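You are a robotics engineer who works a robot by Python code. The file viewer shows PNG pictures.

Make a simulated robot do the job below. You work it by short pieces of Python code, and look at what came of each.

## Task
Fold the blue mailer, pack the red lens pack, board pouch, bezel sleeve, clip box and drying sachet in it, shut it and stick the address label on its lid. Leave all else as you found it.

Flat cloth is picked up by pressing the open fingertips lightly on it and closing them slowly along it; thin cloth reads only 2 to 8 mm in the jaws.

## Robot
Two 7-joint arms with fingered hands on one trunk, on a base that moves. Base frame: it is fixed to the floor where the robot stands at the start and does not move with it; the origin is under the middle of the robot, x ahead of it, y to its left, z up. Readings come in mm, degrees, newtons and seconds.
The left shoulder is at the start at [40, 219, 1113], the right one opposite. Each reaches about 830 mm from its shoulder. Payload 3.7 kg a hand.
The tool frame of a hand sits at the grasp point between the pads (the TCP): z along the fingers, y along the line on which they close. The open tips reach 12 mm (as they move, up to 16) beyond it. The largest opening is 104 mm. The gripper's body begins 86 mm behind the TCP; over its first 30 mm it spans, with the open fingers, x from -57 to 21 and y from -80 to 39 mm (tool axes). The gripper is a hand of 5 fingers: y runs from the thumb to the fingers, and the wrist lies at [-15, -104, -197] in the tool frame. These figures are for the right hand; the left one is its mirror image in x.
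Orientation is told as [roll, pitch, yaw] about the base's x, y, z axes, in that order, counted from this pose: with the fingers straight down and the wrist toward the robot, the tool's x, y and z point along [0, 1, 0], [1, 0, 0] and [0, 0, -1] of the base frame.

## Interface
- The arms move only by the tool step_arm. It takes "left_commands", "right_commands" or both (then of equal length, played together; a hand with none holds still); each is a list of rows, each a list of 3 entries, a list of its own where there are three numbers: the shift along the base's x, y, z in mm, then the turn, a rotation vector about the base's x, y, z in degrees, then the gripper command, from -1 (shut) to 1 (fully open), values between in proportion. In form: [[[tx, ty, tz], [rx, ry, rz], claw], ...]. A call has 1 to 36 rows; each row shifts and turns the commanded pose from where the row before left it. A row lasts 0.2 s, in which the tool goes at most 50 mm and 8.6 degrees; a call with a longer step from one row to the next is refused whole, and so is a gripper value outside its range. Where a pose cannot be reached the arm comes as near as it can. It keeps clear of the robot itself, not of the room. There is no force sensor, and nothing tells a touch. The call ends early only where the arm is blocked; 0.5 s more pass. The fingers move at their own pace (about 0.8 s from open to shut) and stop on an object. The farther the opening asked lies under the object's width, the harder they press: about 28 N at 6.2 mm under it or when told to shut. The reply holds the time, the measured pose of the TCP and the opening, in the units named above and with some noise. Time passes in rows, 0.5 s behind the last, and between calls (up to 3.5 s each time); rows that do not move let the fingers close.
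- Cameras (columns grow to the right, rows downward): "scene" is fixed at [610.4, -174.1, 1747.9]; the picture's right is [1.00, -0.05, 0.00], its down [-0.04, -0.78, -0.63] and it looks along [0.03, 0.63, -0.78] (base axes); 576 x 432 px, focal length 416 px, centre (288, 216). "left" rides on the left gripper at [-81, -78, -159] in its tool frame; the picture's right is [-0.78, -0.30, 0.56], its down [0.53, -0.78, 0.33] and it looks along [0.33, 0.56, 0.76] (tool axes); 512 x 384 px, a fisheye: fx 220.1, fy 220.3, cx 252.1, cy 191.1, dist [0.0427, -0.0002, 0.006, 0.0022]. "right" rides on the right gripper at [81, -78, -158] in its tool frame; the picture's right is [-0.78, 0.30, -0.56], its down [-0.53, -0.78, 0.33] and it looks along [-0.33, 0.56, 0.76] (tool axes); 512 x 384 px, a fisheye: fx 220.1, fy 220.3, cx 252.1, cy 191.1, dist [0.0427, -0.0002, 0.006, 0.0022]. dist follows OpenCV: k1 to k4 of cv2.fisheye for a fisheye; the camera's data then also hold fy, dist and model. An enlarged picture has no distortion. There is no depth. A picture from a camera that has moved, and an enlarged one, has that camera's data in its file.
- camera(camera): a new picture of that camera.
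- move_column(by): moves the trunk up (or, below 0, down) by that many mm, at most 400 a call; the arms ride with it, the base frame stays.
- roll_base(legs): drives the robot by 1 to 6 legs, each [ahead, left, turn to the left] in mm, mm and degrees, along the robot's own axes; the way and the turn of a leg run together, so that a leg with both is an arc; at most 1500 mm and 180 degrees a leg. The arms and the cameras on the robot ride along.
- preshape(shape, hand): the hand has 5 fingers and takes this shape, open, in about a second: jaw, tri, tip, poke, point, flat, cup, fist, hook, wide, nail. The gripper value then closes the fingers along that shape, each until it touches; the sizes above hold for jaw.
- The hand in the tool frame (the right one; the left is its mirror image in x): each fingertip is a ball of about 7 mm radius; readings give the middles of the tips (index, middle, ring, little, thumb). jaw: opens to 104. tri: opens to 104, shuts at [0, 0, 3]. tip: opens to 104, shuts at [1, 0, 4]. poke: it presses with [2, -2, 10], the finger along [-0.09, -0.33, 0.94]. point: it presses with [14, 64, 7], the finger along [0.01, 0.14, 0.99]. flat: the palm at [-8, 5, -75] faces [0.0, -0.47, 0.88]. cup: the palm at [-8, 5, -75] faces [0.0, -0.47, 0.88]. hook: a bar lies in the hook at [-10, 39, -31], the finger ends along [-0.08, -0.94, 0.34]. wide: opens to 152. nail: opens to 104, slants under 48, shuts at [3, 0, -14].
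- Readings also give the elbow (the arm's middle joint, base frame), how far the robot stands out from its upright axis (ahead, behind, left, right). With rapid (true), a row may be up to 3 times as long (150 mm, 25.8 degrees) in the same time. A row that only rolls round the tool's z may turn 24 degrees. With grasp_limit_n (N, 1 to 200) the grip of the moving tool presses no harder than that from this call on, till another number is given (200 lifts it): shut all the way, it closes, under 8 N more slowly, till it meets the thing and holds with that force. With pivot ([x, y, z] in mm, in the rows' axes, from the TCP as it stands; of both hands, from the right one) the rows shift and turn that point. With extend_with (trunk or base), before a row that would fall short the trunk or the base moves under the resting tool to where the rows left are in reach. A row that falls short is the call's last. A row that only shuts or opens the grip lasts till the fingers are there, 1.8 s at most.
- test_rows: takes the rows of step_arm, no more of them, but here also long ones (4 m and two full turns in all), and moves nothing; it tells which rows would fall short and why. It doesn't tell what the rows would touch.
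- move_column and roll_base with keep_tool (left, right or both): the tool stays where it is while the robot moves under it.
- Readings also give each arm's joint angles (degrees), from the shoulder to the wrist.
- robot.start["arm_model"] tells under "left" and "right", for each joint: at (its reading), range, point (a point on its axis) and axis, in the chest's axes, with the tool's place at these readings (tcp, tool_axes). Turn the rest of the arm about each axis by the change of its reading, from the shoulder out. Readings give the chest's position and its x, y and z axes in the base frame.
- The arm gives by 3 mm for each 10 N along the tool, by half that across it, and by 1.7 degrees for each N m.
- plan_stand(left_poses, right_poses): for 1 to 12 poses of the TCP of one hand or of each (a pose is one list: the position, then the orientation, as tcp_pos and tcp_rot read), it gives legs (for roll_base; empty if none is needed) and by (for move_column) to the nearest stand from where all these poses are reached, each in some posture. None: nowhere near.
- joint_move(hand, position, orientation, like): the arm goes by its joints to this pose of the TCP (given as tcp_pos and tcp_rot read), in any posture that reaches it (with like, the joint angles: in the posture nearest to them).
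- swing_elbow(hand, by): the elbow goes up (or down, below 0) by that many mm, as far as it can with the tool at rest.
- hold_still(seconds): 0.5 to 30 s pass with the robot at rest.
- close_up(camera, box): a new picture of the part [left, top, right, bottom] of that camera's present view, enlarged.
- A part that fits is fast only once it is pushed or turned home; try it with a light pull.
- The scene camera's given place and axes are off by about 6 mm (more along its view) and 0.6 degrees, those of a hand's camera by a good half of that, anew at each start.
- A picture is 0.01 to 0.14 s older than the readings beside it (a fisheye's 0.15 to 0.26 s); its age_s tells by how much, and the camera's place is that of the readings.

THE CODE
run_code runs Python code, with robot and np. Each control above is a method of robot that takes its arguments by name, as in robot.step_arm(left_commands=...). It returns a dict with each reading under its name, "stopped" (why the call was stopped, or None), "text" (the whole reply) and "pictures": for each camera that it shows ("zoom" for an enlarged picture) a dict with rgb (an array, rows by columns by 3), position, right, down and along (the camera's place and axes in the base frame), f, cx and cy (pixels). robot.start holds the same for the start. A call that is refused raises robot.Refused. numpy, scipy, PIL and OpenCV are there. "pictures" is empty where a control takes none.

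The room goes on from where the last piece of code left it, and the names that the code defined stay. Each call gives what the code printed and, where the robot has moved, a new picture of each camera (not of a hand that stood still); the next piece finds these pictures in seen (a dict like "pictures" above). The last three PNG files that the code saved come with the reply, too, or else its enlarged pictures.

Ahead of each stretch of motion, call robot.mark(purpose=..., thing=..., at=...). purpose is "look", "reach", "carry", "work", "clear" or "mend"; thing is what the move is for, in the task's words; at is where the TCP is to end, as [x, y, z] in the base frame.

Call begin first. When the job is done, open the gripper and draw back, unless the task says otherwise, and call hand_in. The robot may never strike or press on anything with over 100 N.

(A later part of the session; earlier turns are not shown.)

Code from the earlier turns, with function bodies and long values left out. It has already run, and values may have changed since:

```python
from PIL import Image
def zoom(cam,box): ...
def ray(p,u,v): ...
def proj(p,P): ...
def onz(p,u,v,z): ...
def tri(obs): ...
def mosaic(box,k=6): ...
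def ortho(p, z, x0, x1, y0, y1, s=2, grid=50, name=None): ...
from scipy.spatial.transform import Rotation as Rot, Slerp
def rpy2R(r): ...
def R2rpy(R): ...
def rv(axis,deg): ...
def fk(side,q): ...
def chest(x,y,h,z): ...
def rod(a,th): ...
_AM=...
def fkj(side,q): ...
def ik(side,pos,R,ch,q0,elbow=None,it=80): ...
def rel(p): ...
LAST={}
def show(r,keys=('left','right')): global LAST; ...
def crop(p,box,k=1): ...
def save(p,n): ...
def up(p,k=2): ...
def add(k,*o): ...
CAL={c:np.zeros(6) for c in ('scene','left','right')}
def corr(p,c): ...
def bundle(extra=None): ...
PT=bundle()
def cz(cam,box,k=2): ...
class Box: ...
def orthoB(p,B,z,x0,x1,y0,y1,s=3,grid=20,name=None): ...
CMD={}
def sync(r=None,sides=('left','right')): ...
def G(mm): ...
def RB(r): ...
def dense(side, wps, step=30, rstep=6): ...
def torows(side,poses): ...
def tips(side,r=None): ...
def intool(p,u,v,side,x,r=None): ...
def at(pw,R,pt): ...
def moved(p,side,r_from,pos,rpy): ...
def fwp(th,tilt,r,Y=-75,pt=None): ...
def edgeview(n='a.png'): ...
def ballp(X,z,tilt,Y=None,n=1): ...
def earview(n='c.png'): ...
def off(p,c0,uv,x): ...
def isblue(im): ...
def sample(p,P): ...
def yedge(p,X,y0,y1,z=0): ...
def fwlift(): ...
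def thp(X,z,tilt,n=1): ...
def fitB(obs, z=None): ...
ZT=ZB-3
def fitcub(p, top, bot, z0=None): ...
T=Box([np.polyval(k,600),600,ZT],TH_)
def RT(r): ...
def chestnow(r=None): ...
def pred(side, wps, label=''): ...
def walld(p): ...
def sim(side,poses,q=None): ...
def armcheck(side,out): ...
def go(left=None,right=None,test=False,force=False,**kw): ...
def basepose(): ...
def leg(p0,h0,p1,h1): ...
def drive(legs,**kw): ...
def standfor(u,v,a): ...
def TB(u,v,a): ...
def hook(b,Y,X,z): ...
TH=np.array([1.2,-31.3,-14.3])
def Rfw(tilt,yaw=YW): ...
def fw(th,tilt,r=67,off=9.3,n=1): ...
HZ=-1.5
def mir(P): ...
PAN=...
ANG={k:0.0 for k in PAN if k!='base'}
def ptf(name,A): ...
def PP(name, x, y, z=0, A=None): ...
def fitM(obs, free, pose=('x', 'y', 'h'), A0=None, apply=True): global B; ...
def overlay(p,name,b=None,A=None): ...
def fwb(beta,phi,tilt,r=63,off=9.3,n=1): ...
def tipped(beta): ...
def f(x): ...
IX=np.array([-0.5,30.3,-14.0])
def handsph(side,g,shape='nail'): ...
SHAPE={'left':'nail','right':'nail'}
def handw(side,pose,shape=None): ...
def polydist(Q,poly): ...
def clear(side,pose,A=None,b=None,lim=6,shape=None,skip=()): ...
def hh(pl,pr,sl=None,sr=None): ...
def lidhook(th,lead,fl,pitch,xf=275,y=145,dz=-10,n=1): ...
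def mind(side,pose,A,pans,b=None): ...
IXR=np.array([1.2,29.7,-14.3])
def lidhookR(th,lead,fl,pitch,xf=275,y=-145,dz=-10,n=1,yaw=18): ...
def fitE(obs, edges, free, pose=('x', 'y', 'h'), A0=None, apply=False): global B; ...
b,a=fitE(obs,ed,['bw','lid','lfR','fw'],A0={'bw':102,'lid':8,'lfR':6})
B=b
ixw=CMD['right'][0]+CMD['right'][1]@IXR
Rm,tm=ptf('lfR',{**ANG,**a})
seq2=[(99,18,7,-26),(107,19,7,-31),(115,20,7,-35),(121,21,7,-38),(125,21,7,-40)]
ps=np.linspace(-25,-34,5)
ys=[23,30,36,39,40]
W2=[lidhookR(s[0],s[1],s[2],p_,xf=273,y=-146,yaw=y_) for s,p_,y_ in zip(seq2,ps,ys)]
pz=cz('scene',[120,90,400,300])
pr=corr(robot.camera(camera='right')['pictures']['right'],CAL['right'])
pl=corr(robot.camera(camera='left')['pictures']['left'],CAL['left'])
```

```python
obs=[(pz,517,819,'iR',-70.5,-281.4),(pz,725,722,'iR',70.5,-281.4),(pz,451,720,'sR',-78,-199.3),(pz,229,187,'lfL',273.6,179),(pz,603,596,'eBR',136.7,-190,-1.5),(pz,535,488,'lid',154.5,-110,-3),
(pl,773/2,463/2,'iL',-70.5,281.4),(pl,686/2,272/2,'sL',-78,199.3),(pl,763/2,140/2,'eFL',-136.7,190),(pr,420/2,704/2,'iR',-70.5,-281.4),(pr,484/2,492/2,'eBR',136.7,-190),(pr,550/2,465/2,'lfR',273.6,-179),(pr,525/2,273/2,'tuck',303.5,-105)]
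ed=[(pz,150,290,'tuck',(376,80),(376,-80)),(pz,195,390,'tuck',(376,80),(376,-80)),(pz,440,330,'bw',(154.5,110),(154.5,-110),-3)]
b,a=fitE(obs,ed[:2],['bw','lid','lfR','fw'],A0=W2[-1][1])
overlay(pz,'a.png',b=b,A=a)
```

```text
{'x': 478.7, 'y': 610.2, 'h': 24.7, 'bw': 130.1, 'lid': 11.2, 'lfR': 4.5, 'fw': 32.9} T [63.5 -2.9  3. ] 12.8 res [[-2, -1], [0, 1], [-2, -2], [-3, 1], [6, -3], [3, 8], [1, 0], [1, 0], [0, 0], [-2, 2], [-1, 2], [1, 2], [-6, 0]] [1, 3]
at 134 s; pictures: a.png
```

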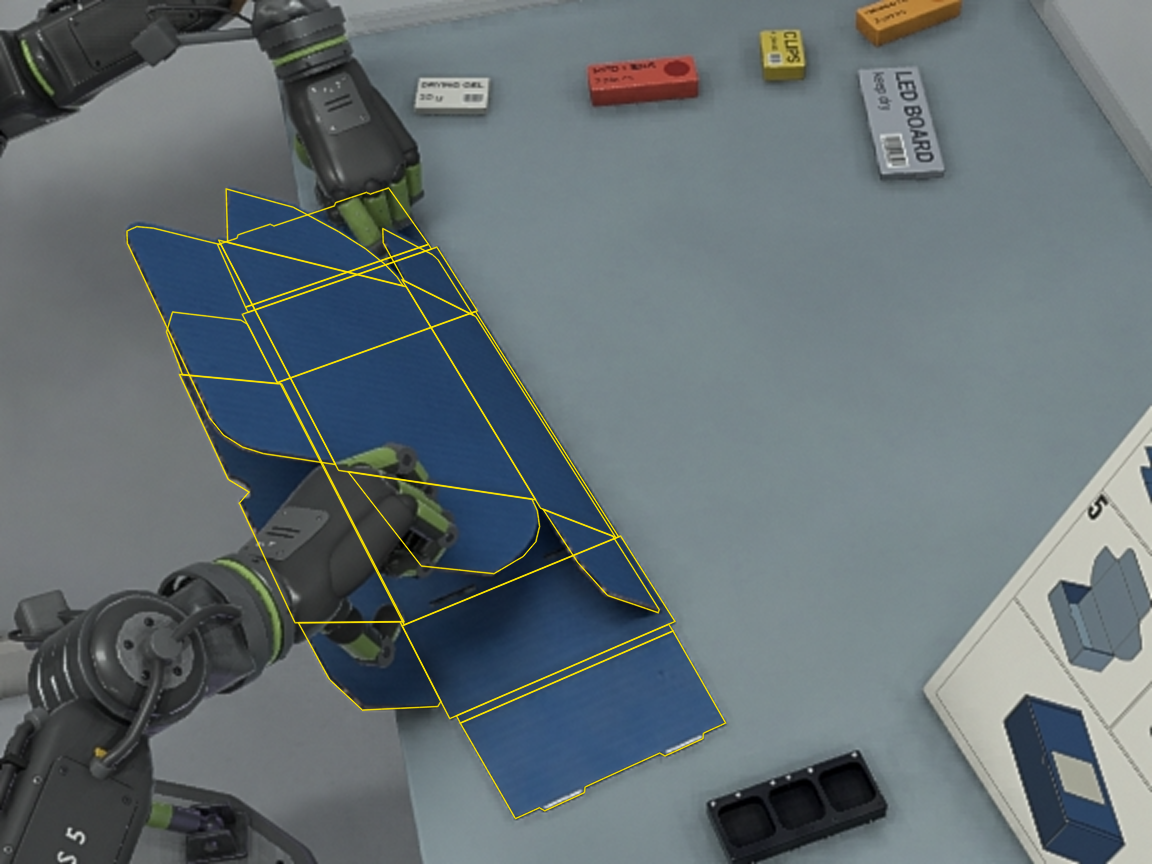

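```python
B=b; ANG['fw']=33
ixw=CMD['right'][0]+CMD['right'][1]@IXR
Rm,tm=ptf('lfR',{**ANG,**a}); print('index on flap',(B.l(ixw)-tm)@Rm)
back=[(120,8,3,-30,38),(108,5,2,-24,34),(96,2,1,-19,30),(86,0,0,-15,27),(80,0,0,-13,25)]
W3=[lidhookR(s[0],s[1],s[2],s[3],xf=273,y=-147,yaw=s[4]) for s in back]
robot.mark(purpose='clear',thing='back wall of the blue mailer',at=[float(x) for x in W3[-1][0][0]])
r=go(right=[w[0] for w in W3])
pz=cz('scene',[120,90,400,300])
pr=corr(robot.camera(camera='right')['pictures']['right'],CAL['right'])
A={'bw':90,'lid':0}
overlay(pz,'a.png',A=A); overlay(pr,'b.png',A=A); Image.open('b.png').resize((1024,768)).save('b.png')
pl=corr(robot.camera(camera='left')['pictures']['left'],CAL['left']); overlay(pl,'c.png',A=A); Image.open('c.png').resize((1024,768)).save('c.png')
```

```text
index on flap [ 267.  -147.3   -9. ]
right tcp [634.4, 502.8, 1025.4] [-5.4, -11.8, 50.1] op 44.1 q [77, 34, -70, 101, 59, -60, 23] elb [430, 131, 1129] tips [0.7, 29.5, -13.9] [1.8, -30.8, -14.3]
base [76.8, 476.6, 6.7] chest [79.4, 476.0, 1184.2] t 136.3
  err right [ 0.9 -1.8  2.8] [ 0.1  0.1 -0.1] box [  96.6 -162.7  173.5] wall elbow 159
at 136 s; pictures: scene, right, a.png, b.png, c.png
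```

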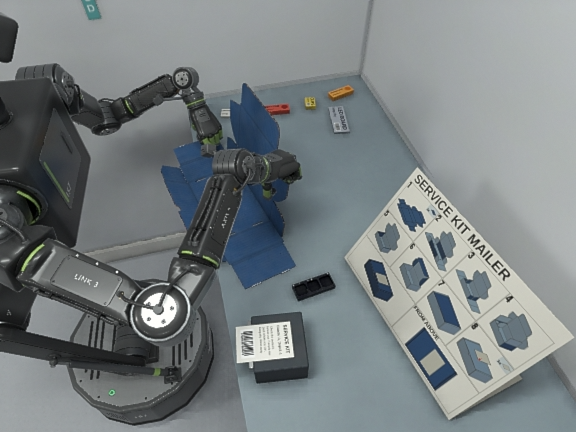

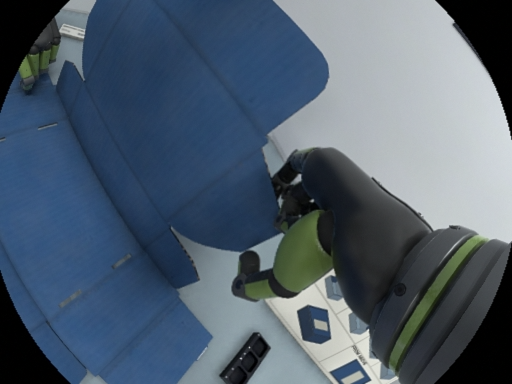

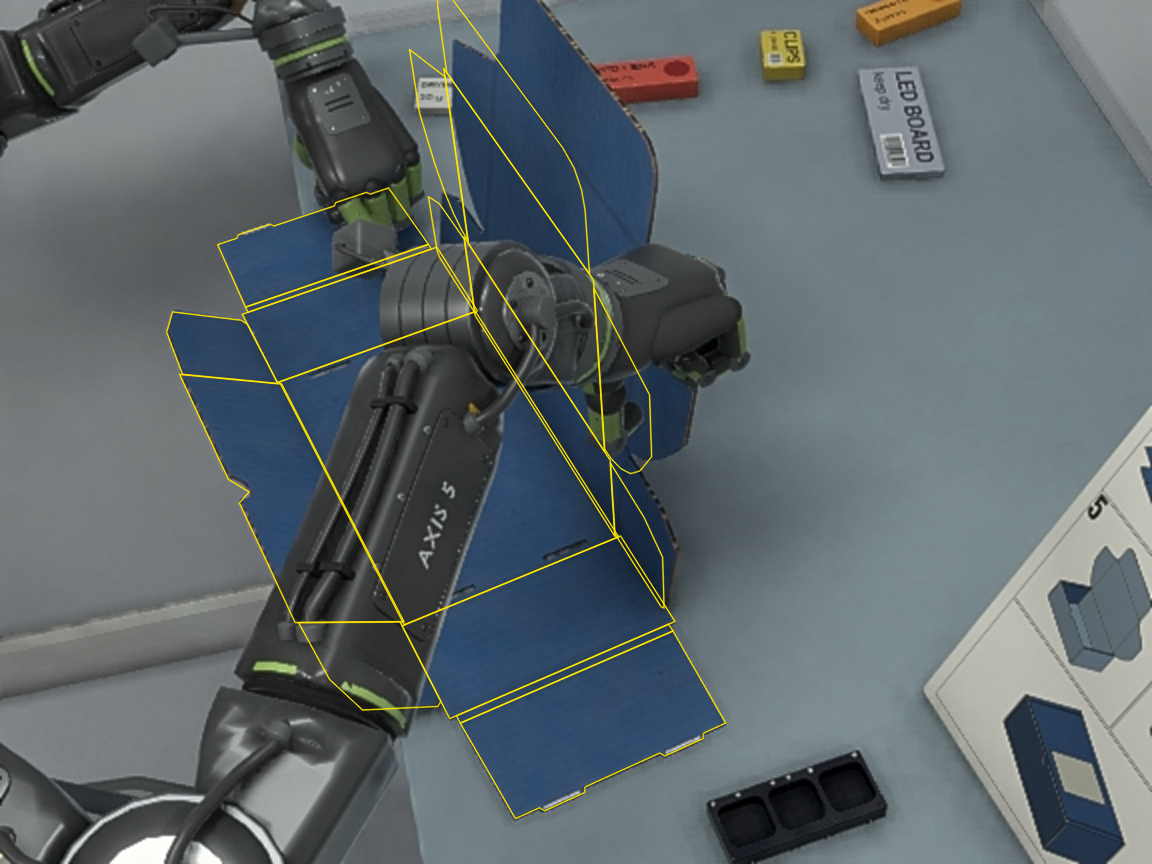

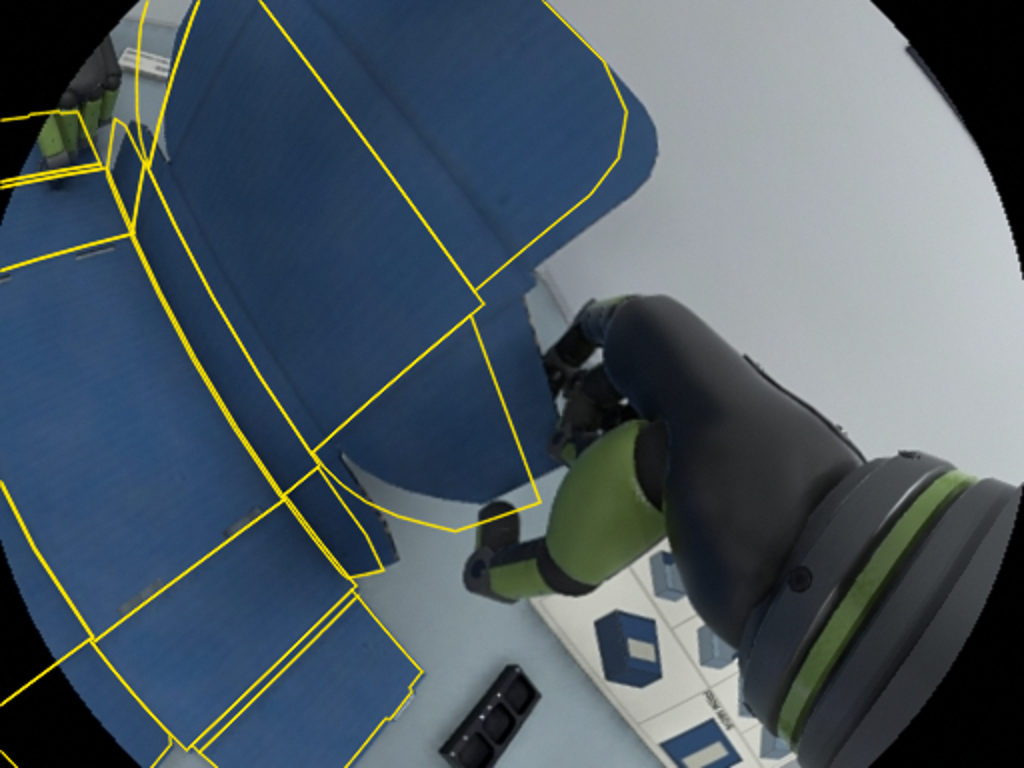

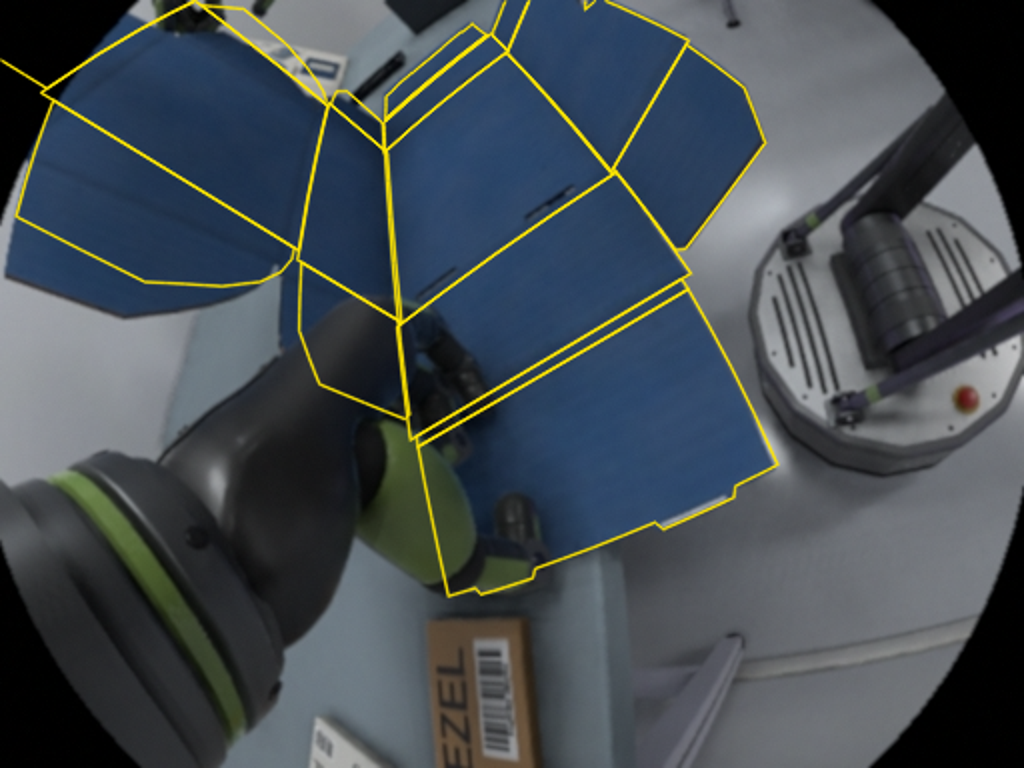

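```python
obs=[(pz,517,819,'iR',-70.5,-281.4),(pz,725,722,'iR',70.5,-281.4),(pz,451,720,'sR',-78,-199.3),(pz,454,39,'lfL',273.6,179),(pz,679,550,'eBR',136.7,-190,-1.5),(pz,687,450,'lfR',220.7,-179,-1.5),
(pl,776/2,464/2,'iL',-70.5,281.4),(pl,6/2,275/2,'lfL',273.6,179),(pl,127/2,317/2,'lfL',220.7,179),(pr,422/2,672/2,'iR',70.5,-281.4),(pr,397/2,562/2,'eBR',136.7,-190),(pr,535/2,268/2,'tuck',303.5,-105),(pr,338/2,450/2,'lid',154.5,-110)]
ed=[(pz,560,25,'tuck',(376,80),(376,-80)),(pz,620,100,'tuck',(376,80),(376,-80))]
b,a=fitE(obs,ed,['bw','lid','lfR'],A0={'bw':81,'lid':0})
ixw=CMD['right'][0]+CMD['right'][1]@IXR
Rm,tm=ptf('lfR',a); print('index on flap',(b.l(ixw)-tm)@Rm, clear('right',CMD['right'],a,b=b))
overlay(pz,'a.png',b=b,A=a)
```

```text
{'x': 479.6, 'y': 609.5, 'h': 24.7, 'bw': 80.0, 'lid': 1.6, 'lfR': 2.2} T [64.3 -3.8  3. ] 12.8 res [[-1, 0], [2, 2], [0, -1], [0, 0], [2, 2], [-1, -5], [-1, -1], [2, 0], [2, 0], [0, 0], [-1, -1], [-8, 4], [-5, -3]] [1, 0]
index on flap [ 272.7 -145.4  -14.2] [(0.0, 'mm', 'lfR'), (1.1, 'mdip', 'lfR'), (5.1, 'ib', 'lfR')]
at 136 s; pictures: a.png
```

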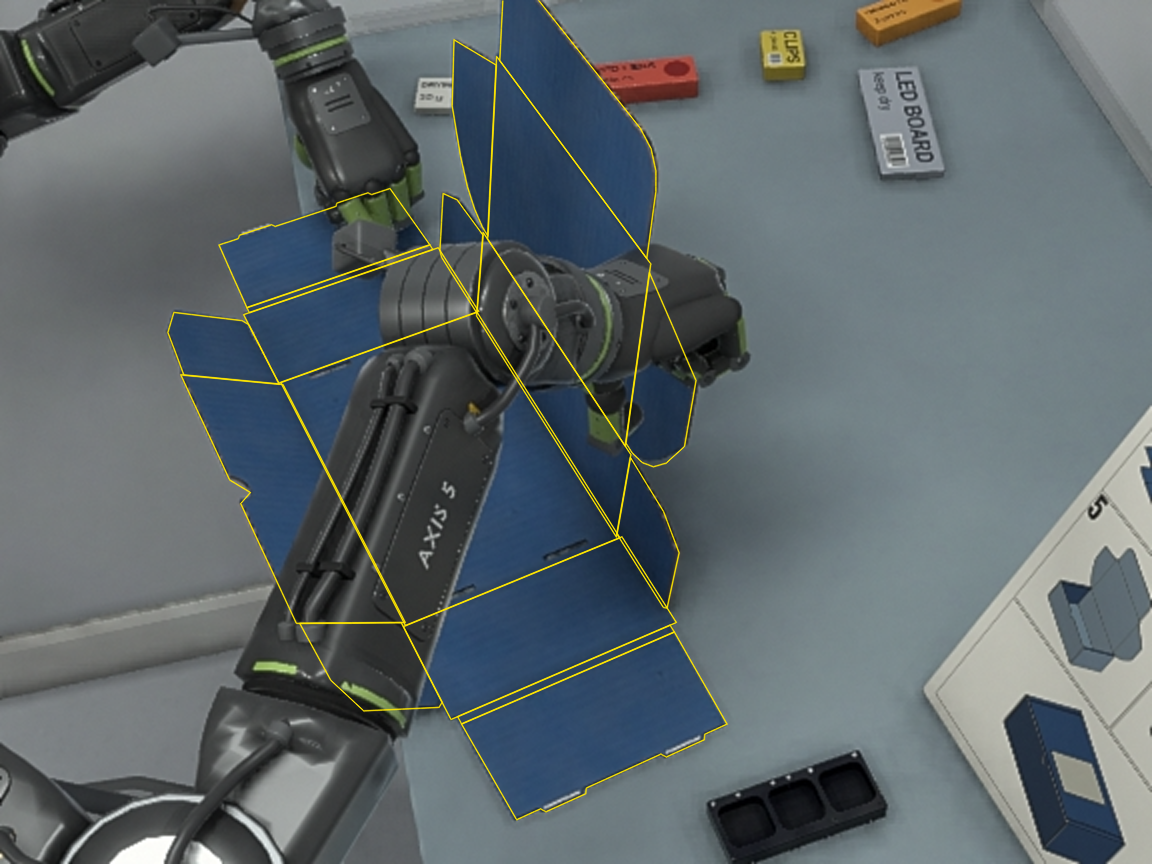

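```python
B=b
for th in (125,130,135,138,141):
    print(th,clear('left',CMD['left'],{'bw':th,'lid':11},lim=12,skip=('tb','ib','tip','idip')), clear('left',CMD['left'],{'bw':th,'lid':11},lim=12,skip=('tb','tip'))[-2:])
fwd=[(88,6,3,-17,29),(100,11,4,-22,33),(112,12,4,-27,37),(123,12,4,-32,41),(132,11,4,-36,44),(138,11,4,-39,46)]
W4=[lidhookR(s[0],s[1],s[2],s[3],xf=268,y=-146,dz=-9.3,yaw=s[4]) for s in fwd]
for w in W4: print(B.l(w[0][0]),clear('right',w[0][:3],w[1],skip=('ib',)))
print(armcheck('right',sim('right',dense('right',[w[0] for w in W4],30,6))))
```

```text
125 [(4.8, 'mp', 'eBL'), (6.5, 'im', 'eBL'), (8.0, 'rpip', 'eBL'), (9.5, 'ipip', 'eBL'), (9.6, 'mpip', 'eBL')] [(2.2, 'ib', 'sL'), (3.0, 'idip', 'sL')]
130 [(3.1, 'im', 'eBL'), (4.7, 'ipip', 'eBL'), (4.9, 'mp', 'eBL'), (7.0, 'mpip', 'eBL'), (8.6, 'rpip', 'eBL')] [(2.2, 'ib', 'sL'), (3.0, 'idip', 'sL')]
135 [(-0.3, 'ipip', 'eBL'), (2.0, 'im', 'eBL'), (4.6, 'mpip', 'eBL'), (6.6, 'mp', 'eBL'), (9.7, 'rpip', 'eBL')] [(-0.3, 'ipip', 'eBL'), (2.0, 'im', 'eBL')]
138 [(-3.3, 'ipip', 'eBL'), (2.7, 'im', 'eBL'), (3.5, 'mpip', 'eBL'), (8.3, 'mp', 'eBL'), (10.5, 'rpip', 'eBL')] [(-2.0, 'ib', 'table'), (2.2, 'ib', 'sL')]
141 [(-6.4, 'ipip', 'eBL'), (2.5, 'mpip', 'eBL'), (4.3, 'im', 'eBL'), (10.2, 'mp', 'eBL'), (11.3, 'rpip', 'eBL')] [(-2.0, 'ib', 'table'), (2.2, 'ib', 'sL')]
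[  57.1 -161.8  169. ] [(-2.9, 'mm', 'lfR'), (1.9, 'mdip', 'lfR'), (3.6, 'mpip', 'lfR')]
[  10.1 -163.6  160.8] [(0.7, 'mdip', 'lfR'), (0.7, 'mm', 'lfR')]
[ -25.8 -165.3  144.7] [(1.2, 'mdip', 'lfR'), (3.5, 'mm', 'lfR')]
[ -53.3 -166.8  124.3] [(2.4, 'mdip', 'lfR'), (5.9, 'mm', 'lfR')]
[ -71.4 -168.   105.3] [(3.6, 'mdip', 'lfR')]
[ -82.4 -168.7   90.1] [(4.5, 'mdip', 'lfR')]
{'err': np.float64(0.026461615453238833), 'wall': np.float64(756.5749822800062), 'table': np.float64(188.8196324115639), 'disp': np.float64(137.81022566564786), 'card': np.float64(355.2858757418315), 'q': array([ 42.,  67., -71., 140.,   6., -31.,  29.]), 'elbowT': array([-262., -568.,  233.])}
at 136 s; pictures: none, as the robot has not moved
```

```python
robot.mark(purpose='work',thing='back wall of the blue mailer',at=[float(x) for x in W4[-1][0][0]])
r=go(right=[w[0] for w in W4])
pz1=cz('scene',[120,90,400,300]); overlay(pz1,'b.png',A=W4[-1][1])
back=[(126,8,3,-34,42),(112,5,2,-27,37),(98,2,1,-21,31),(86,0,0,-16,26),(78,0,0,-13,20)]
W3=[lidhookR(s[0],s[1],s[2],s[3],xf=273,y=-148,yaw=s[4]) for s in back]
robot.mark(purpose='clear',thing='back wall of the blue mailer',at=[float(x) for x in W3[-1][0][0]])
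r=go(right=[w[0] for w in W3])
pz=cz('scene',[120,90,400,300])
pr=corr(robot.camera(camera='right')['pictures']['right'],CAL['right'])
pl=corr(robot.camera(camera='left')['pictures']['left'],CAL['left'])
A={'bw':86,'lid':0}
overlay(pz,'a.png',A=A);  overlay(pl,'c.png',A=A); Image.open('c.png').resize((1024,768)).save('c.png')
```

```text
right tcp [476.8, 421.6, 944.9] [-30.5, -26.0, 78.1] op 44.7 q [41, 67, -70, 140, 7, -30, 28] elb [274, -9, 1083] tips [1.5, 31.1, -13.9] [1.8, -30.8, -14.3]
base [76.8, 476.6, 6.7] chest [77.2, 474.6, 1184.0] t 138.0
  err right [ 1.7 -0.3  2.9] [ 0.  -0.3  0.2] box [ -81.  -169.6   93. ] wall elbow 159
right tcp [638.1, 507.0, 1025.1] [-4.4, -12.3, 44.7] op 44.1 q [78, 33, -72, 101, 55, -62, 31] elb [432, 135, 1134] tips [0.8, 30.3, -14.5] [1.8, -30.8, -14.3]
base [76.8, 476.6, 6.7] chest [78.7, 475.7, 1182.2] t 140.0
  err right [-0.8 -0.4  4.4] [ 0.1  0.  -0.4] box [ 101.2 -159.3  173.2] wall elbow 158
at 140 s; pictures: scene, right, b.png, a.png, c.png
```

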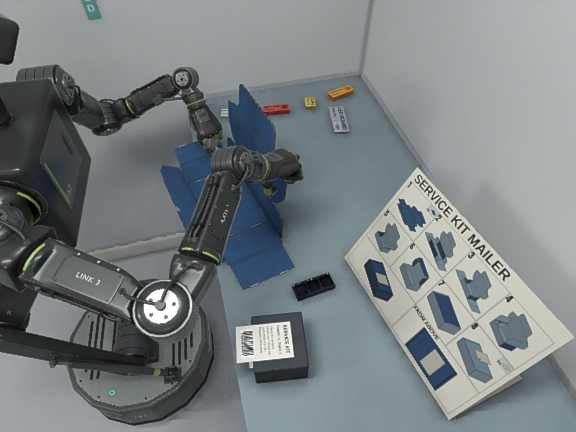

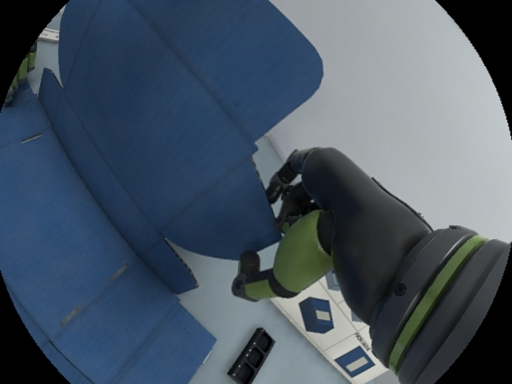

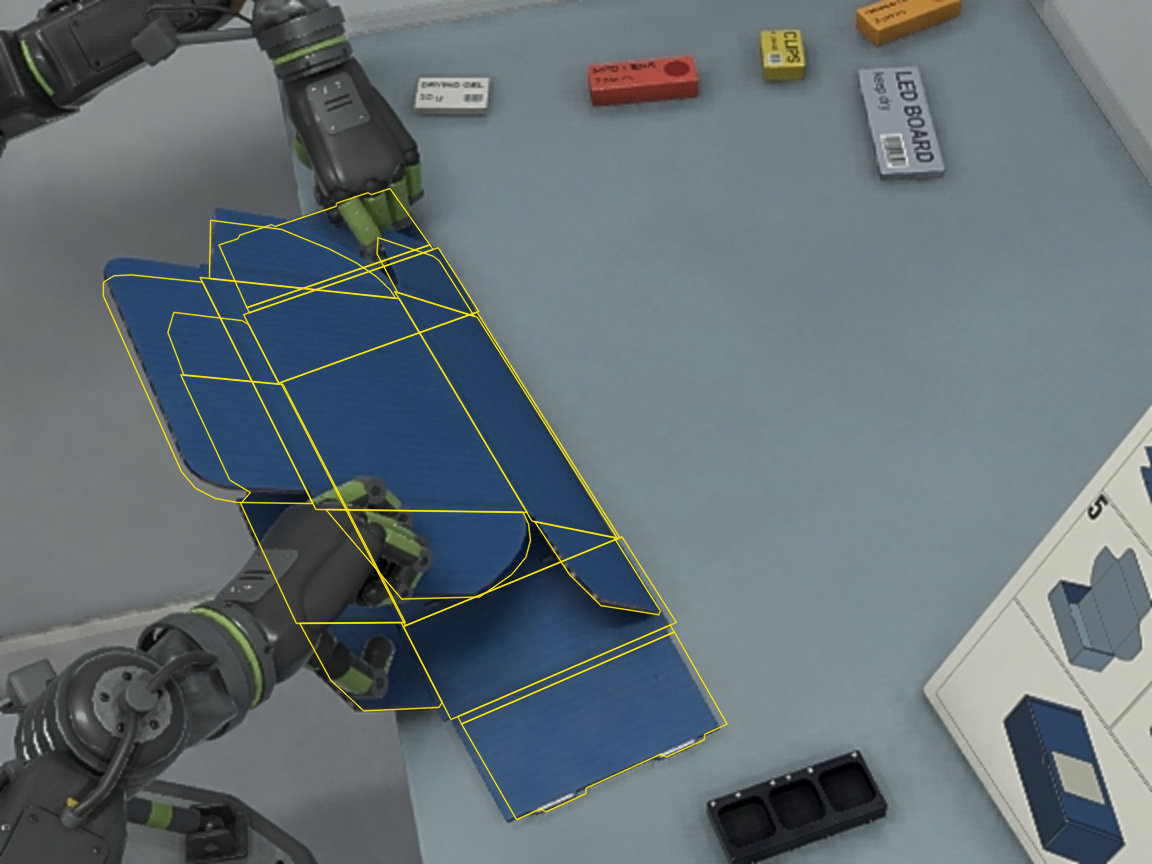

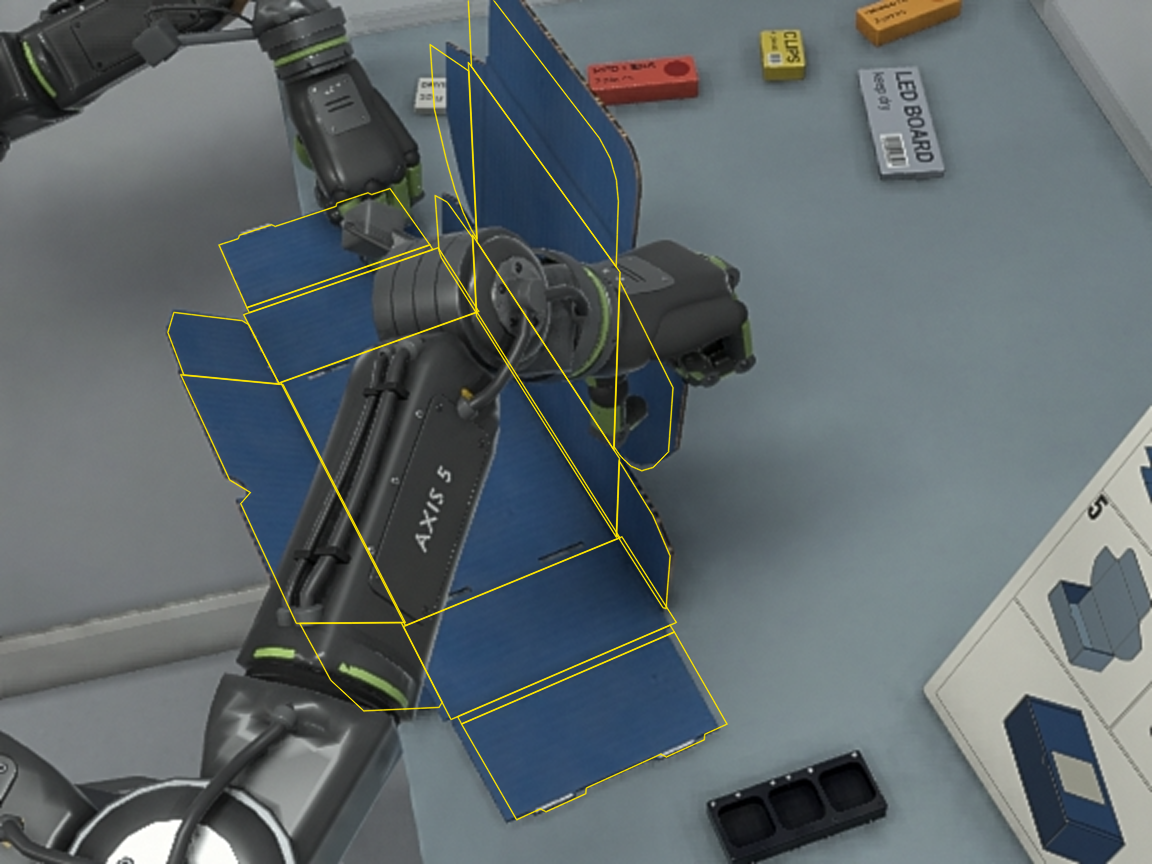

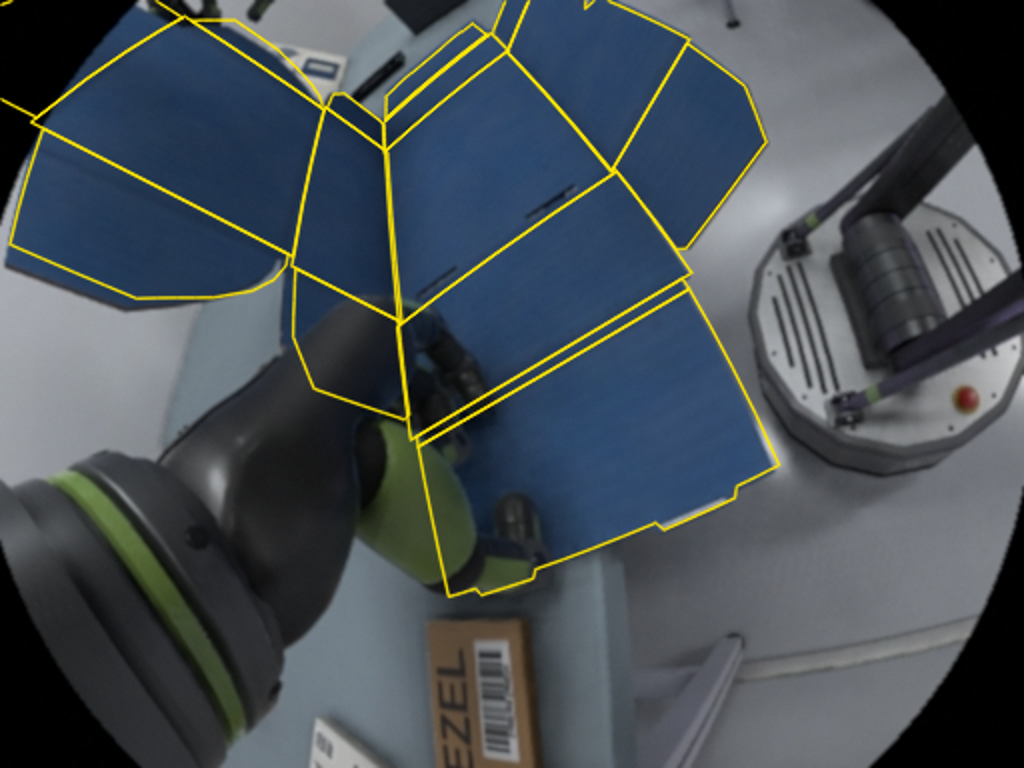

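```python
obs=[(pz,509,822,'iR',-70.5,-281.4),(pz,719,726,'iR',70.5,-281.4),(pz,446,42,'lfL',273.6,179),(pz,673,553,'eBR',136.7,-190,-1.5),(pz,679,450,'lfR',220.7,-179,-1.5),
(pl,774/2,464/2,'iL',-70.5,281.4),(pl,5/2,263/2,'lfL',273.6,179),(pl,128/2,310/2,'lfL',220.7,179),(pr,216,340,'iR',70.5,-281.4),(pr,198,286,'eBR',136.7,-190),(pr,255,141,'tuck',303.5,-105),(pr,163,234,'lid',154.5,-110)]
ed=[(pz,540,20,'tuck',(376,80),(376,-80)),(pz,610,112,'tuck',(376,80),(376,-80))]
b,a=fitE(obs,ed,['bw','lid','lfR'],A0={'bw':83,'lid':0})
print(clear('right',CMD['right'],a,b=b))
obs1=[(pz1,509,822,'iR',-70.5,-281.4),(pz1,719,726,'iR',70.5,-281.4),(pz1,215,208,'lfL',273.6,179),(pz1,601,605,'eBR',136.7,-190,-1.5),(pz1,658,617,'eBR',81,-189,-1.5),(pl,774/2,464/2,'iL',-70.5,281.4)]
fitE(obs1,[(pz1,135,345,'tuck',(376,80),(376,-80)),(pz1,175,440,'tuck',(376,80),(376,-80)),(pz1,250,492,'tuck',(303.5,-105),(351,-105))],['bw','lid'],A0={'bw':138,'lid':11})
```

```text
{'x': 477.9, 'y': 608.7, 'h': 24.2, 'bw': 81.2, 'lid': 2.0, 'lfR': 0.9} T [62.4 -4.3  3. ] 12.3 res [[0, 0], [2, 1], [1, -1], [2, 2], [0, -1], [2, 1], [2, 1], [2, 0], [0, -1], [-1, 2], [-5, 3], [-5, -2]] [0, 0]
[(-3.2, 'mdip', 'lfR')]
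{'x': 478.3, 'y': 608.0, 'h': 24.0, 'bw': 134.5, 'lid': 13.3} T [62.7 -5.   3. ] 12.1 res [[-1, 1], [2, 3], [0, 4], [-1, -2], [0, -1], [0, 1]] [0, 0, -1]
at 140 s; pictures: none, as the robot has not moved
```

```python
B=b; ANG.update(a); ANG['lfR']=0
print(SHAPE,TH,IX,IXR,HZ)
print(T.l(np.array([76.8,476.6,ZT])))
```

```text
{'left': 'nail', 'right': 'nail'} [  1.2 -31.3 -14.3] [ -0.5  30.3 -14. ] [  1.2  29.7 -14.3] -1.5
[-357.3  -50.8    0. ]
at 140 s; pictures: none, as the robot has not moved
```

```python
print(_AM['left'][3].T,_AM['right'][3].T); print(np.array(LAST['chest axes']))
PN=list(PAN); _ME=max(len(PAN[k][3]) for k in PN)
_PA=np.array([[PAN[k][3][min(i,len(PAN[k][3])-1)] for i in range(_ME)] for k in PN],float)
_PB=np.array([[PAN[k][3][(i+1)%len(PAN[k][3])] if i<len(PAN[k][3]) else PAN[k][3][-1] for i in range(_ME)] for k in PN],float)
_PD=_PB-_PA; _PL=np.maximum((_PD**2).sum(-1),1e-9)
def pantf(A,b=None):
    b=b or B; AA={**ANG,**(A or {})}; o=[ptf(k,AA) for k in PN]
    return np.array([b.R@x[0] for x in o]),np.array([b.w(x[1]) for x in o])
def pandist(C,tf):
    L=np.einsum('pni,pij->pnj',C[None]-tf[1][:,None],tf[0]); Q=L[:,:,None,:2]-_PA[:,None]
    t=np.clip((Q*_PD[:,None]).sum(-1)/_PL[:,None],0,1); d=np.sqrt((((Q-t[...,None]*_PD[:,None]))**2).sum(-1).min(-1))
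    ya=_PA[:,None,:,1]; yb=_PB[:,None,:,1]; y=L[:,:,None,1]
    cr=((ya>y)!=(yb>y))&(Q[...,0]<_PD[:,None,:,0]*Q[...,1]/np.where(np.abs(_PD[:,None,:,1])<1e-9,1,_PD[:,None,:,1]))
    d=np.where(cr.sum(-1)%2==1,0,d)
    return np.hypot(d,L[...,2]-HZ)-1.5      # panels x points
def cub(c,yaw,s): return (np.array([c[0],c[1],(c[2] if len(c)>2 else ZT)+s[2]/2]),rv([0,0,1],yaw),np.array(s)/2)
_t=lambda u,v:T.w([u,v,0])
OBS={'stand':cub(_t(88,-448),T.h,(167,176,78)),'label':cub((579,161,920),2.8,(116,78,6)),'tray':cub(_t(220,-322),T.h,(106,48,19)),
 'bezel':cub((386.2,978.8),14.6,(48,157,9)),'gel':cub((472.9,1007.9),-3.3,(60,40,9)),'lens':cub((632.1,1011.7),5.6,(90,32,20)),'pouch':cub((841.4,952.3),1.6,(52,134,9)),'clip':cub((754,1041),90,(50,33,17)),'orange':cub(_t(550,400),30,(92,34,20))}
def envdist(C,skip=()):
    Ct=T.l(C); D={'table':np.hypot(np.maximum(0,-Ct[:,0]),np.maximum(0,np.maximum(Ct[:,2],-Ct[:,2]-30)))+np.where((Ct[:,0]>0)&(Ct[:,2]<0),np.maximum(Ct[:,2],-Ct[:,0]),0),'wall':515-Ct[:,1]-25}
    for k,(c,R,h) in OBS.items():
        if k not in skip:
            q=np.abs((C-c)@R)-h; D[k]=np.linalg.norm(np.maximum(q,0),axis=1)+np.minimum(q.max(1),0)
    cb,ct=PT['cardBL'],PT['cardTL']; cw=np.array([0.375,-0.927,0]); cu=(ct-cb)/np.linalg.norm(ct-cb); d=C-cb
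    D['card']=np.linalg.norm(d-np.outer(np.clip(d@cw,0,420),cw)-np.outer(np.clip(d@cu,0,302),cu),axis=1)-10
    return D
def chest_at(u,v,h,z=1183): 
    p=T.w([u,v,0]); return (np.array([p[0],p[1],z])+rv([0,0,1],h)@[2,-1,0],rv([0,0,1],h))
def K(pt,tgt,g,R=None,wR=0.03,A=None,shape='nail',skip=(),other=None,b=None,c=9,oskip=(),ax=None,wp=1.0):
    return dict(pt=np.array(pt,float),tgt=np.array(tgt,float),g=g,R=R,wR=wR,A=A,shape=shape,skip=skip,other=other,b=b,c=c,oskip=oskip,ax=ax,wp=wp)
def _prep(side,k):
    n,a=handsph(side,k['g'],k['shape']); k['n']=n+['fa1','fa2','fa3','elb']; k['a']=a; k['tf']=pantf(k['A'],k['b'])
    k['rad']=np.concatenate([a[:,3],[47,47,47,58]]); k['m']=np.array([x not in k['skip'] for x in k['n']])
    if k['other'] is not None:
        o=k['other']; _,C,r=handw('left' if side=='right' else 'right',o[:3],o[3] if len(o)>3 else None); k['oC'],k['or']=C,r
def _geo(side,k,q,ch):
    p,R,P,_=fkj(side,q); p=ch[1]@p+ch[0]; R=ch[1]@R; P=P@ch[1].T+ch[0]
    C=np.vstack([p+k['a'][:,:3]@R.T,[P[5]+(P[3]-P[5])*t for t in(.25,.5,.75,1)]])
    dp=pandist(C,k['tf'])-k['rad']; E=envdist(C,k['oskip']); de=np.array(list(E.values()))-k['rad']
    do=(np.linalg.norm(C[:,None]-k['oC'],axis=-1)-k['or']).min(1)-k['rad'] if k['other'] is not None else np.full(len(C),1e3)
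    l=(C[-16:]-ch[0])@ch[1]; dt=np.linalg.norm(np.maximum(np.abs(l-[0,0,-130])-[95,135,220],0),axis=1)-k['rad'][-16:]
    return p,R,P,dp,de,list(E),do,dt
def _res(side,k,q,ch):
    p,R,P,dp,de,_,do,dt=_geo(side,k,q,ch); rg=_AM[side][3]; c=k['c']+np.maximum(0,k['rad']-13)*0.5
    r=[(p+R@k['pt']-k['tgt'])*k['wp']*3,np.maximum(0,c-dp.min(0))*k['m']*0.6,np.maximum(0,c-de.min(0))*k['m']*0.6,np.maximum(0,c+14-do)*0.4,np.maximum(0,25-dt)*0.2,
       np.maximum(0,rg[:,0]+12-q)*0.5,np.maximum(0,q-rg[:,1]+12)*0.5,
       (np.degrees(Rot.from_matrix(R@k['R'].T).as_rotvec())*k['wR']) if k['R'] is not None else np.zeros(3)]
    if k['ax'] is not None:
        for ta,wa,val,w in k['ax']: r.append(np.array([((R@np.array(ta,float))@np.array(wa,float)-val)*57*w]))
    return np.concatenate(r)
def plan(side,Ks,ch=None,q0=None,ws=0.06,it=40,quiet=False,fix0=False,qinit=None):
    ch=ch or chestnow(); q0=np.array(LAST[side+'_joint angles'] if q0 is None else q0,float); rg=_AM[side][3]; Q=[]; q=q0
    for i,k in enumerate(Ks):
        _prep(side,k)
        if qinit is not None: q=qinit[i]
        else: q,_,_=ik(side,at(k['tgt'],k['R'],k['pt']),k['R'],ch,q,it=40)
        Q.append(q)
    Q=np.array(Q); n=len(Ks); D=np.zeros((n*7,n*7))
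    for i in range(n):
        w=ws if (i or fix0) else ws*0.3
        D[i*7:i*7+7,i*7:i*7+7]=np.eye(7)*w
        if i: D[i*7:i*7+7,i*7-7:i*7]=-np.eye(7)*w
    d0=np.zeros(n*7); d0[:7]=q0*D[0,0]
    def cost(Q):
        rs=[_res(side,k,q,ch) for k,q in zip(Ks,Q)]; s=D@Q.ravel()-d0; return sum(r@r for r in rs)+s@s,rs,s
    c,rs,s=cost(Q); lam=0.05
    for _ in range(it):
        H=D.T@D; g=D.T@s
        for i,(k,q) in enumerate(zip(Ks,Q)):
            J=np.array([(_res(side,k,q+np.eye(7)[j]*0.02,ch)-rs[i])/0.02 for j in range(7)]).T
            H[i*7:i*7+7,i*7:i*7+7]+=J.T@J; g[i*7:i*7+7]+=J.T@rs[i]
        for _t in range(8):
            Q2=Q-np.linalg.solve(H+lam*np.eye(n*7),g).reshape(n,7)
            for i,k in enumerate(Ks):      # second-order position fix
                for _u in range(2):
                    p,R,P,Ax=fkj(side,Q2[i]); x=p+R@k['pt']; Jp=np.cross(Ax,x-P).T; e=(ch[1].T@(k['tgt']-ch[0])-x)*(np.min(k['wp'])>=1)
                    Q2[i]+=np.degrees(Jp.T@np.linalg.solve(Jp@Jp.T+400*np.eye(3),e))
            Q2=np.clip(Q2,rg[:,0]+2,rg[:,1]-2); c2,rs2,s2=cost(Q2)
            if c2<c: break
            lam*=4
        else: break
        dc=c-c2; Q,c,rs,s=Q2,c2,rs2,s2; lam=max(lam/4,1e-3)
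        if dc<0.003*c: break
    W=[]
    for k,q in zip(Ks,Q):
        p,R,P,dp,de,en,do,dt=_geo(side,k,q,ch); err=np.linalg.norm(p+R@k['pt']-k['tgt'])
        W.append((at(k['tgt'],R,k['pt']) if np.min(k['wp'])>=1 else p,R,k['g']))
        if not quiet:
            dp[:,~k['m']]=999; de[:,~k['m']]=999; i,j=np.unravel_index(dp.argmin(),dp.shape); i2,j2=np.unravel_index(de.argmin(),de.shape); bb=k['b'] or B
            print('tcp',bb.l(p).round().astype(int).tolist(),'z',(bb.R.T@R[:,2]).round(2).tolist(),'y',(bb.R.T@R[:,1]).round(2).tolist(),'q',q.round().astype(int).tolist(),'e%.0f'%err,'%s/%s %.0f'%(k['n'][j],PN[i],dp.min()),'%s/%s %.0f'%(k['n'][j2],en[i2],de.min()),'oh %.0f'%do.min())
    if not quiet: print('cost',round(c,1))
    return W,Q,c
def tball(side,g,shape,name):
    n,a=handsph(side,g,shape); return a[n.index(name),:3]
import time
Rh=RB([0,0,85]); holdR=[B.w([12,-35,-12]),Rh,G(46),'nail']
def Kfw(th,Y=55,r=66,off=9.3,tilt=25,yaw=-30):
    return K(tball('left',G(46),'nail','tb'),B.w(PP('fw',-76.5-r,Y,-1.5-off,{'fw':th})),G(46),RB([0,-tilt,yaw]),A={'fw':th},skip=('tb',),other=holdR,c=6)
for st in [(-357,-51,6.7),(-470,-51,12),(-470,-100,22),(-420,-120,22)]:
    t0=time.time(); print(st); W,Q,c=plan('left',[Kfw(t) for t in (33,60,90,115,137)],ch=chest_at(*st)); print(time.time()-t0)
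```

```text
[[ -66.  -23. -147.    2. -164. -115. -172.]
 [ 170.  147.  147.  144.  164.  115.  172.]] [[ -66.  -23. -147.    2. -164. -115. -172.]
 [ 170.  147.  147.  144.  164.  115.  172.]]
[[ 1.   0.1 -0. ]
 [-0.1  1.   0. ]
 [ 0.  -0.   1. ]]
(-357, -51, 6.7)
tcp [-114, 50, 2] z [0.11, -0.95, -0.31] y [0.74, 0.29, -0.61] q [-41, -4, 2, 142, 30, -58, 72] e2 palm00/eFL -14 ipip/table 24 oh 107
tcp [-98, 28, 52] z [-0.09, -0.62, -0.78] y [0.7, -0.6, 0.4] q [-21, 2, 8, 140, 57, -74, -16] e0 tmp/fw 2 ldip/table 70 oh 53
tcp [-56, 46, 50] z [0.1, 0.11, -0.99] y [0.94, -0.35, 0.05] q [4, 3, -33, 142, -22, -110, 15] e2 mt/fw 17 ib/table 61 oh 16
tcp [-30, 44, 47] z [-0.12, -0.3, -0.94] y [0.98, -0.21, -0.06] q [3, 0, -8, 139, 9, -104, 25] e0 mdip/fw 17 ib/table 54 oh 19
tcp [-6, 41, 40] z [-0.06, -0.6, -0.79] y [0.99, -0.16, 0.04] q [-6, 0, 5, 135, 27, -83, 24] e0 rt/fw 13 ib/table 49 oh 17
cost 872.1
1.4978053569793701
(-470, -51, 12)
tcp [-112, 33, 24] z [0.23, -0.29, -0.93] y [0.72, -0.59, 0.36] q [-4, 2, -14, 130, 16, -69, -10] e0 tm/fw 6 ib/table 54 oh 70
tcp [-91, 34, 51] z [0.31, -0.3, -0.9] y [0.73, -0.54, 0.43] q [-1, 2, -14, 131, 13, -68, -7] e0 tm/fw 15 ib/table 73 oh 55
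tcp [-58, 36, 66] z [0.37, -0.3, -0.88] y [0.74, -0.48, 0.47] q [3, 1, -13, 128, 11, -66, -5] e0 mdip/fw 17 tip/table 77 oh 39
tcp [-29, 38, 64] z [0.38, -0.29, -0.88] y [0.76, -0.43, 0.48] q [6, 1, -13, 123, 9, -63, -2] e0 tip/fw 17 tip/table 60 oh 24
tcp [-5, 39, 52] z [0.38, -0.3, -0.88] y [0.8, -0.38, 0.47] q [8, 1, -12, 118, 9, -60, 1] e0 tip/fw 12 tip/table 42 oh 20
cost 3.8
1.8063299655914307
(-470, -100, 22)
tcp [-112, 34, 24] z [0.25, -0.28, -0.93] y [0.73, -0.58, 0.37] q [1, 3, -15, 125, 24, -69, -15] e0 tm/fw 6 ib/table 54 oh 69
tcp [-91, 35, 51] z [0.33, -0.28, -0.9] y [0.73, -0.53, 0.43] q [4, 2, -15, 125, 21, -68, -13] e0 tm/fw 15 ib/table 74 oh 56
tcp [-58, 37, 66] z [0.38, -0.28, -0.88] y [0.74, -0.48, 0.47] q [8, 1, -15, 122, 18, -66, -11] e0 mdip/fw 17 tip/table 77 oh 39
tcp [-28, 38, 64] z [0.39, -0.27, -0.88] y [0.77, -0.43, 0.47] q [11, 0, -15, 117, 17, -63, -9] e0 tip/fw 17 tip/table 60 oh 24
tcp [-5, 40, 51] z [0.38, -0.28, -0.88] y [0.8, -0.37, 0.46] q [13, -1, -14, 111, 16, -60, -6] e0 tip/fw 12 tip/table 42 oh 20
cost 3.2
1.3542637825012207
(-420, -120, 22)
tcp [-111, 34, 24] z [0.17, -0.35, -0.92] y [0.78, -0.52, 0.34] q [-7, 0, -6, 132, 31, -75, -17] e0 tm/fw 6 ib/table 51 oh 66
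tcp [-91, 35, 49] z [0.22, -0.35, -0.91] y [0.77, -0.51, 0.38] q [-3, 1, -6, 132, 30, -76, -15] e0 tm/fw 13 ib/table 70 oh 51
tcp [-58, 36, 65] z [0.32, -0.32, -0.89] y [0.76, -0.47, 0.44] q [1, 1, -8, 131, 25, -72, -14] e0 mdip/fw 17 tip/table 78 oh 37
tcp [-29, 38, 63] z [0.36, -0.3, -0.89] y [0.78, -0.43, 0.46] q [4, 1, -9, 126, 22, -68, -13] e0 tip/fw 17 tip/table 60 oh 24
tcp [-5, 39, 51] z [0.36, -0.3, -0.88] y [0.81, -0.37, 0.45] q [6, 1, -9, 121, 21, -65, -10] e0 tip/fw 12 tip/table 42 oh 20
cost 3.3
1.2220666408538818
at 140 s; pictures: none, as the robot has not moved
```

```python
SG={'left':1,'right':-1}; LR={'left':'L','right':'R'}
def RS(side,tilt,yaw,roll=0): s=SG[side]; return RB([roll*s,-tilt,yaw*s])
def Kear(side,fb,e,wall,h,r,R,ball,g=G(46),off=9.3,other=None,c=6,A=None,wR=0.03):
    s=SG[side]; pn='e'+fb+LR[side]; AA={**(A or {}),pn:e,('fw' if fb=='F' else 'bw'):wall}
    return K(tball(side,g,'nail',ball),B.w(PP(pn,(76.5+h)*(1 if fb=='B' else -1),s*(118+r),-1.5-off,AA)),g,R,A=AA,skip=(ball,),other=other,c=c,wR=wR)
def sideA(side,th,ph): L=LR[side]; return {'s'+L:th,'b'+L:ph/2,'i'+L:ph/2}
def KA(side,th,ph,R,x=-45,y=271,off=9.3,other=None,A=None,wR=0.05):
    AA={**(A or {}),**sideA(side,th,ph)}
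    return K(tball(side,G(46),'nail','tb'),B.w(PP('i'+LR[side],x,SG[side]*y,-1.5-off,AA)),G(46),R,A=AA,skip=('tb',),other=other,c=5,wR=wR)
def KB(side,th,ph,d,op,tilt,x=-8,off=8.5,other=None,A=None,wR=1.0,yaw=-90):
    AA={**(A or {}),**sideA(side,th,ph)}; g=G(op); pt=(tball(side,g,'jaw','ib')+tball(side,g,'jaw','mb'))/2
    return K(pt,B.w(PP('i'+LR[side],x,SG[side]*(205.3+d),-1.5-off,AA)),g,RS(side,tilt,yaw),A=AA,shape='jaw',skip=('tb','ib','mb','rb','idip','mdip','rdip'),other=other,c=3,wR=wR)
def leftops(st,quiet=False):
    ch=chest_at(*st); sd='left'; o=holdR
    W,Q,c0=plan(sd,[Kfw(t) for t in (33,90,137)],ch=ch,quiet=True)
    print('earF'); W,Q,c1=plan(sd,[Kear(sd,'F',e,w,48,52,RS(sd,25,y),'tb',other=o) for e,w,y in ((0,84,-30),(45,91,-35),(90,84,-45),(135,76,-55))],ch=ch,q0=Q[-1],quiet=quiet)
    A1={'fw':84,'eFL':83}
    print('earB'); W,Q,c2=plan(sd,[Kear(sd,'B',e,w,50,56,RS(sd,25,y),'ib',other=o,A=A1) for e,w,y in ((0,81,-35),(45,88,-40),(90,81,-50),(135,73,-55))],ch=ch,q0=Q[-1],quiet=quiet)
    A2={**A1,'eBL':83}
    print('A'); W,Q,c3=plan(sd,[KA(sd,t,p,RS(sd,tl,-70),other=o,A=A2) for t,p,tl in ((0,0,28),(33,18,25),(65,20,20),(90,25,15))],ch=ch,q0=Q[-1],quiet=quiet)
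    A3={**A1,'eFL':90,'eBL':90}
    print('B'); W,Q,c4=plan(sd,[KB(sd,t,p,d,op,tl,other=o,A=A3 if t>80 else A2,off=off) for t,p,d,op,tl,off in ((56,0,58,52,22,16),(90,25,45,52,22,8.5),(90,90,45,52,25,8.5),(90,150,45,31,0,8.5),(90,180,45,10,0,8.5))],ch=ch,q0=Q[-1],quiet=quiet)
    print('R'); W,Q,c5=plan('right',[K([0,0,0],holdR[0],G(46),holdR[1],wR=1,A={'fw':137},skip=('tb','ib','tip','idip'))],ch=ch,quiet=quiet)
    print(st,np.round([c0,c1,c2,c3,c4,c5]))
leftops((-470,-90,20))
```

```text
earF
tcp [-66, 148, 42] z [0.24, -0.23, -0.94] y [0.7, -0.63, 0.34] q [7, 16, 0, 121, 44, -74, -22] e0 mt/eFL 9 ib/table 62 oh 105
tcp [-21, 139, 44] z [0.28, -0.24, -0.93] y [0.68, -0.63, 0.37] q [14, 15, -2, 112, 44, -71, -26] e0 mdip/eFL 11 tip/table 53 oh 88
tcp [-8, 102, 50] z [0.28, -0.27, -0.92] y [0.58, -0.72, 0.38] q [19, 13, -6, 107, 47, -71, -31] e0 mdip/eFL 9 tip/table 47 oh 58
tcp [-30, 59, 53] z [0.24, -0.27, -0.93] y [0.42, -0.84, 0.35] q [22, 12, -12, 107, 51, -75, -36] e0 tip/eFL 6 tip/table 53 oh 22
cost 2.2
earB
tcp [72, 186, 25] z [-0.14, -0.55, -0.82] y [0.67, -0.66, 0.33] q [47, 28, -23, 50, 96, -72, -47] e0 mm/eBL 4 tip/table 20 oh 157
tcp [23, 172, 26] z [-0.14, -0.69, -0.71] y [0.67, -0.6, 0.44] q [34, 31, -17, 64, 105, -70, -45] e0 idip/eBL 5 tip/table 14 oh 131
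tcp [31, 152, 35] z [0.28, -0.27, -0.92] y [0.08, -0.95, 0.3] q [39, 35, -29, 81, 89, -66, -71] e0 idip/eBL -3 tb/table 34 oh 82
tcp [57, 100, 32] z [0.43, -0.61, -0.67] y [-0.14, -0.78, 0.61] q [35, 24, -21, 65, 109, -64, -106] e0 idip/eBL 2 tip/table 9 oh 58
cost 63.2
A
tcp [-33, 240, -9] z [0.1, -0.48, -0.87] y [0.36, -0.8, 0.48] q [20, 43, -14, 79, 108, -67, -71] e0 tip/iL 4 ib/table 15 oh 176
tcp [-36, 208, 92] z [0.1, -0.46, -0.88] y [0.24, -0.85, 0.47] q [28, 46, -16, 91, 106, -71, -58] e0 rdip/iL 15 elb/wall 62 oh 173
tcp [-38, 138, 143] z [0.11, -0.48, -0.87] y [0.17, -0.85, 0.49] q [36, 41, -21, 98, 101, -70, -49] e0 mdip/iL 13 elb/wall 78 oh 146
tcp [-40, 67, 150] z [0.09, -0.51, -0.85] y [0.13, -0.84, 0.52] q [40, 34, -27, 98, 96, -67, -44] e0 mdip/iL 17 elb/wall 109 oh 105
cost 5.4
B
tcp [-11, 246, 99] z [0.0, -0.37, -0.93] y [0.0, -0.93, 0.37] q [46, 43, -25, 70, 107, -92, -74] e0 lb/iL 5 wrist/wall 32 oh 191
tcp [-10, 140, 119] z [-0.0, -0.38, -0.93] y [-0.0, -0.93, 0.38] q [49, 35, -29, 79, 102, -83, -61] e0 lb/iL 15 elb/wall 100 oh 108
tcp [-11, 103, 80] z [-0.0, -0.42, -0.91] y [0.0, -0.91, 0.42] q [45, 31, -30, 77, 100, -78, -64] e0 tip/sL 14 tip/table 74 oh 58
tcp [-10, 107, 48] z [-0.0, -0.0, -1.0] y [-0.0, -1.0, 0.0] q [54, 29, -45, 79, 83, -83, -52] e0 tip/sL 7 lb/table 59 oh 48
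tcp [-10, 118, 36] z [-0.0, 0.0, -1.0] y [-0.01, -1.0, -0.0] q [53, 31, -45, 79, 84, -82, -54] e0 lb/iL 1 lb/table 46 oh 60
cost 6.7
R
tcp [12, -35, -12] z [0.01, -0.01, -1.0] y [0.09, 1.0, -0.0] q [63, 16, -66, 59, 90, -67, -58] e0 then/fw 10 mpip/table 15 oh 1000
cost 5.8
(-470, -90, 20) [ 4.  2. 63.  5.  7.  6.]
at 140 s; pictures: none, as the robot has not moved
```

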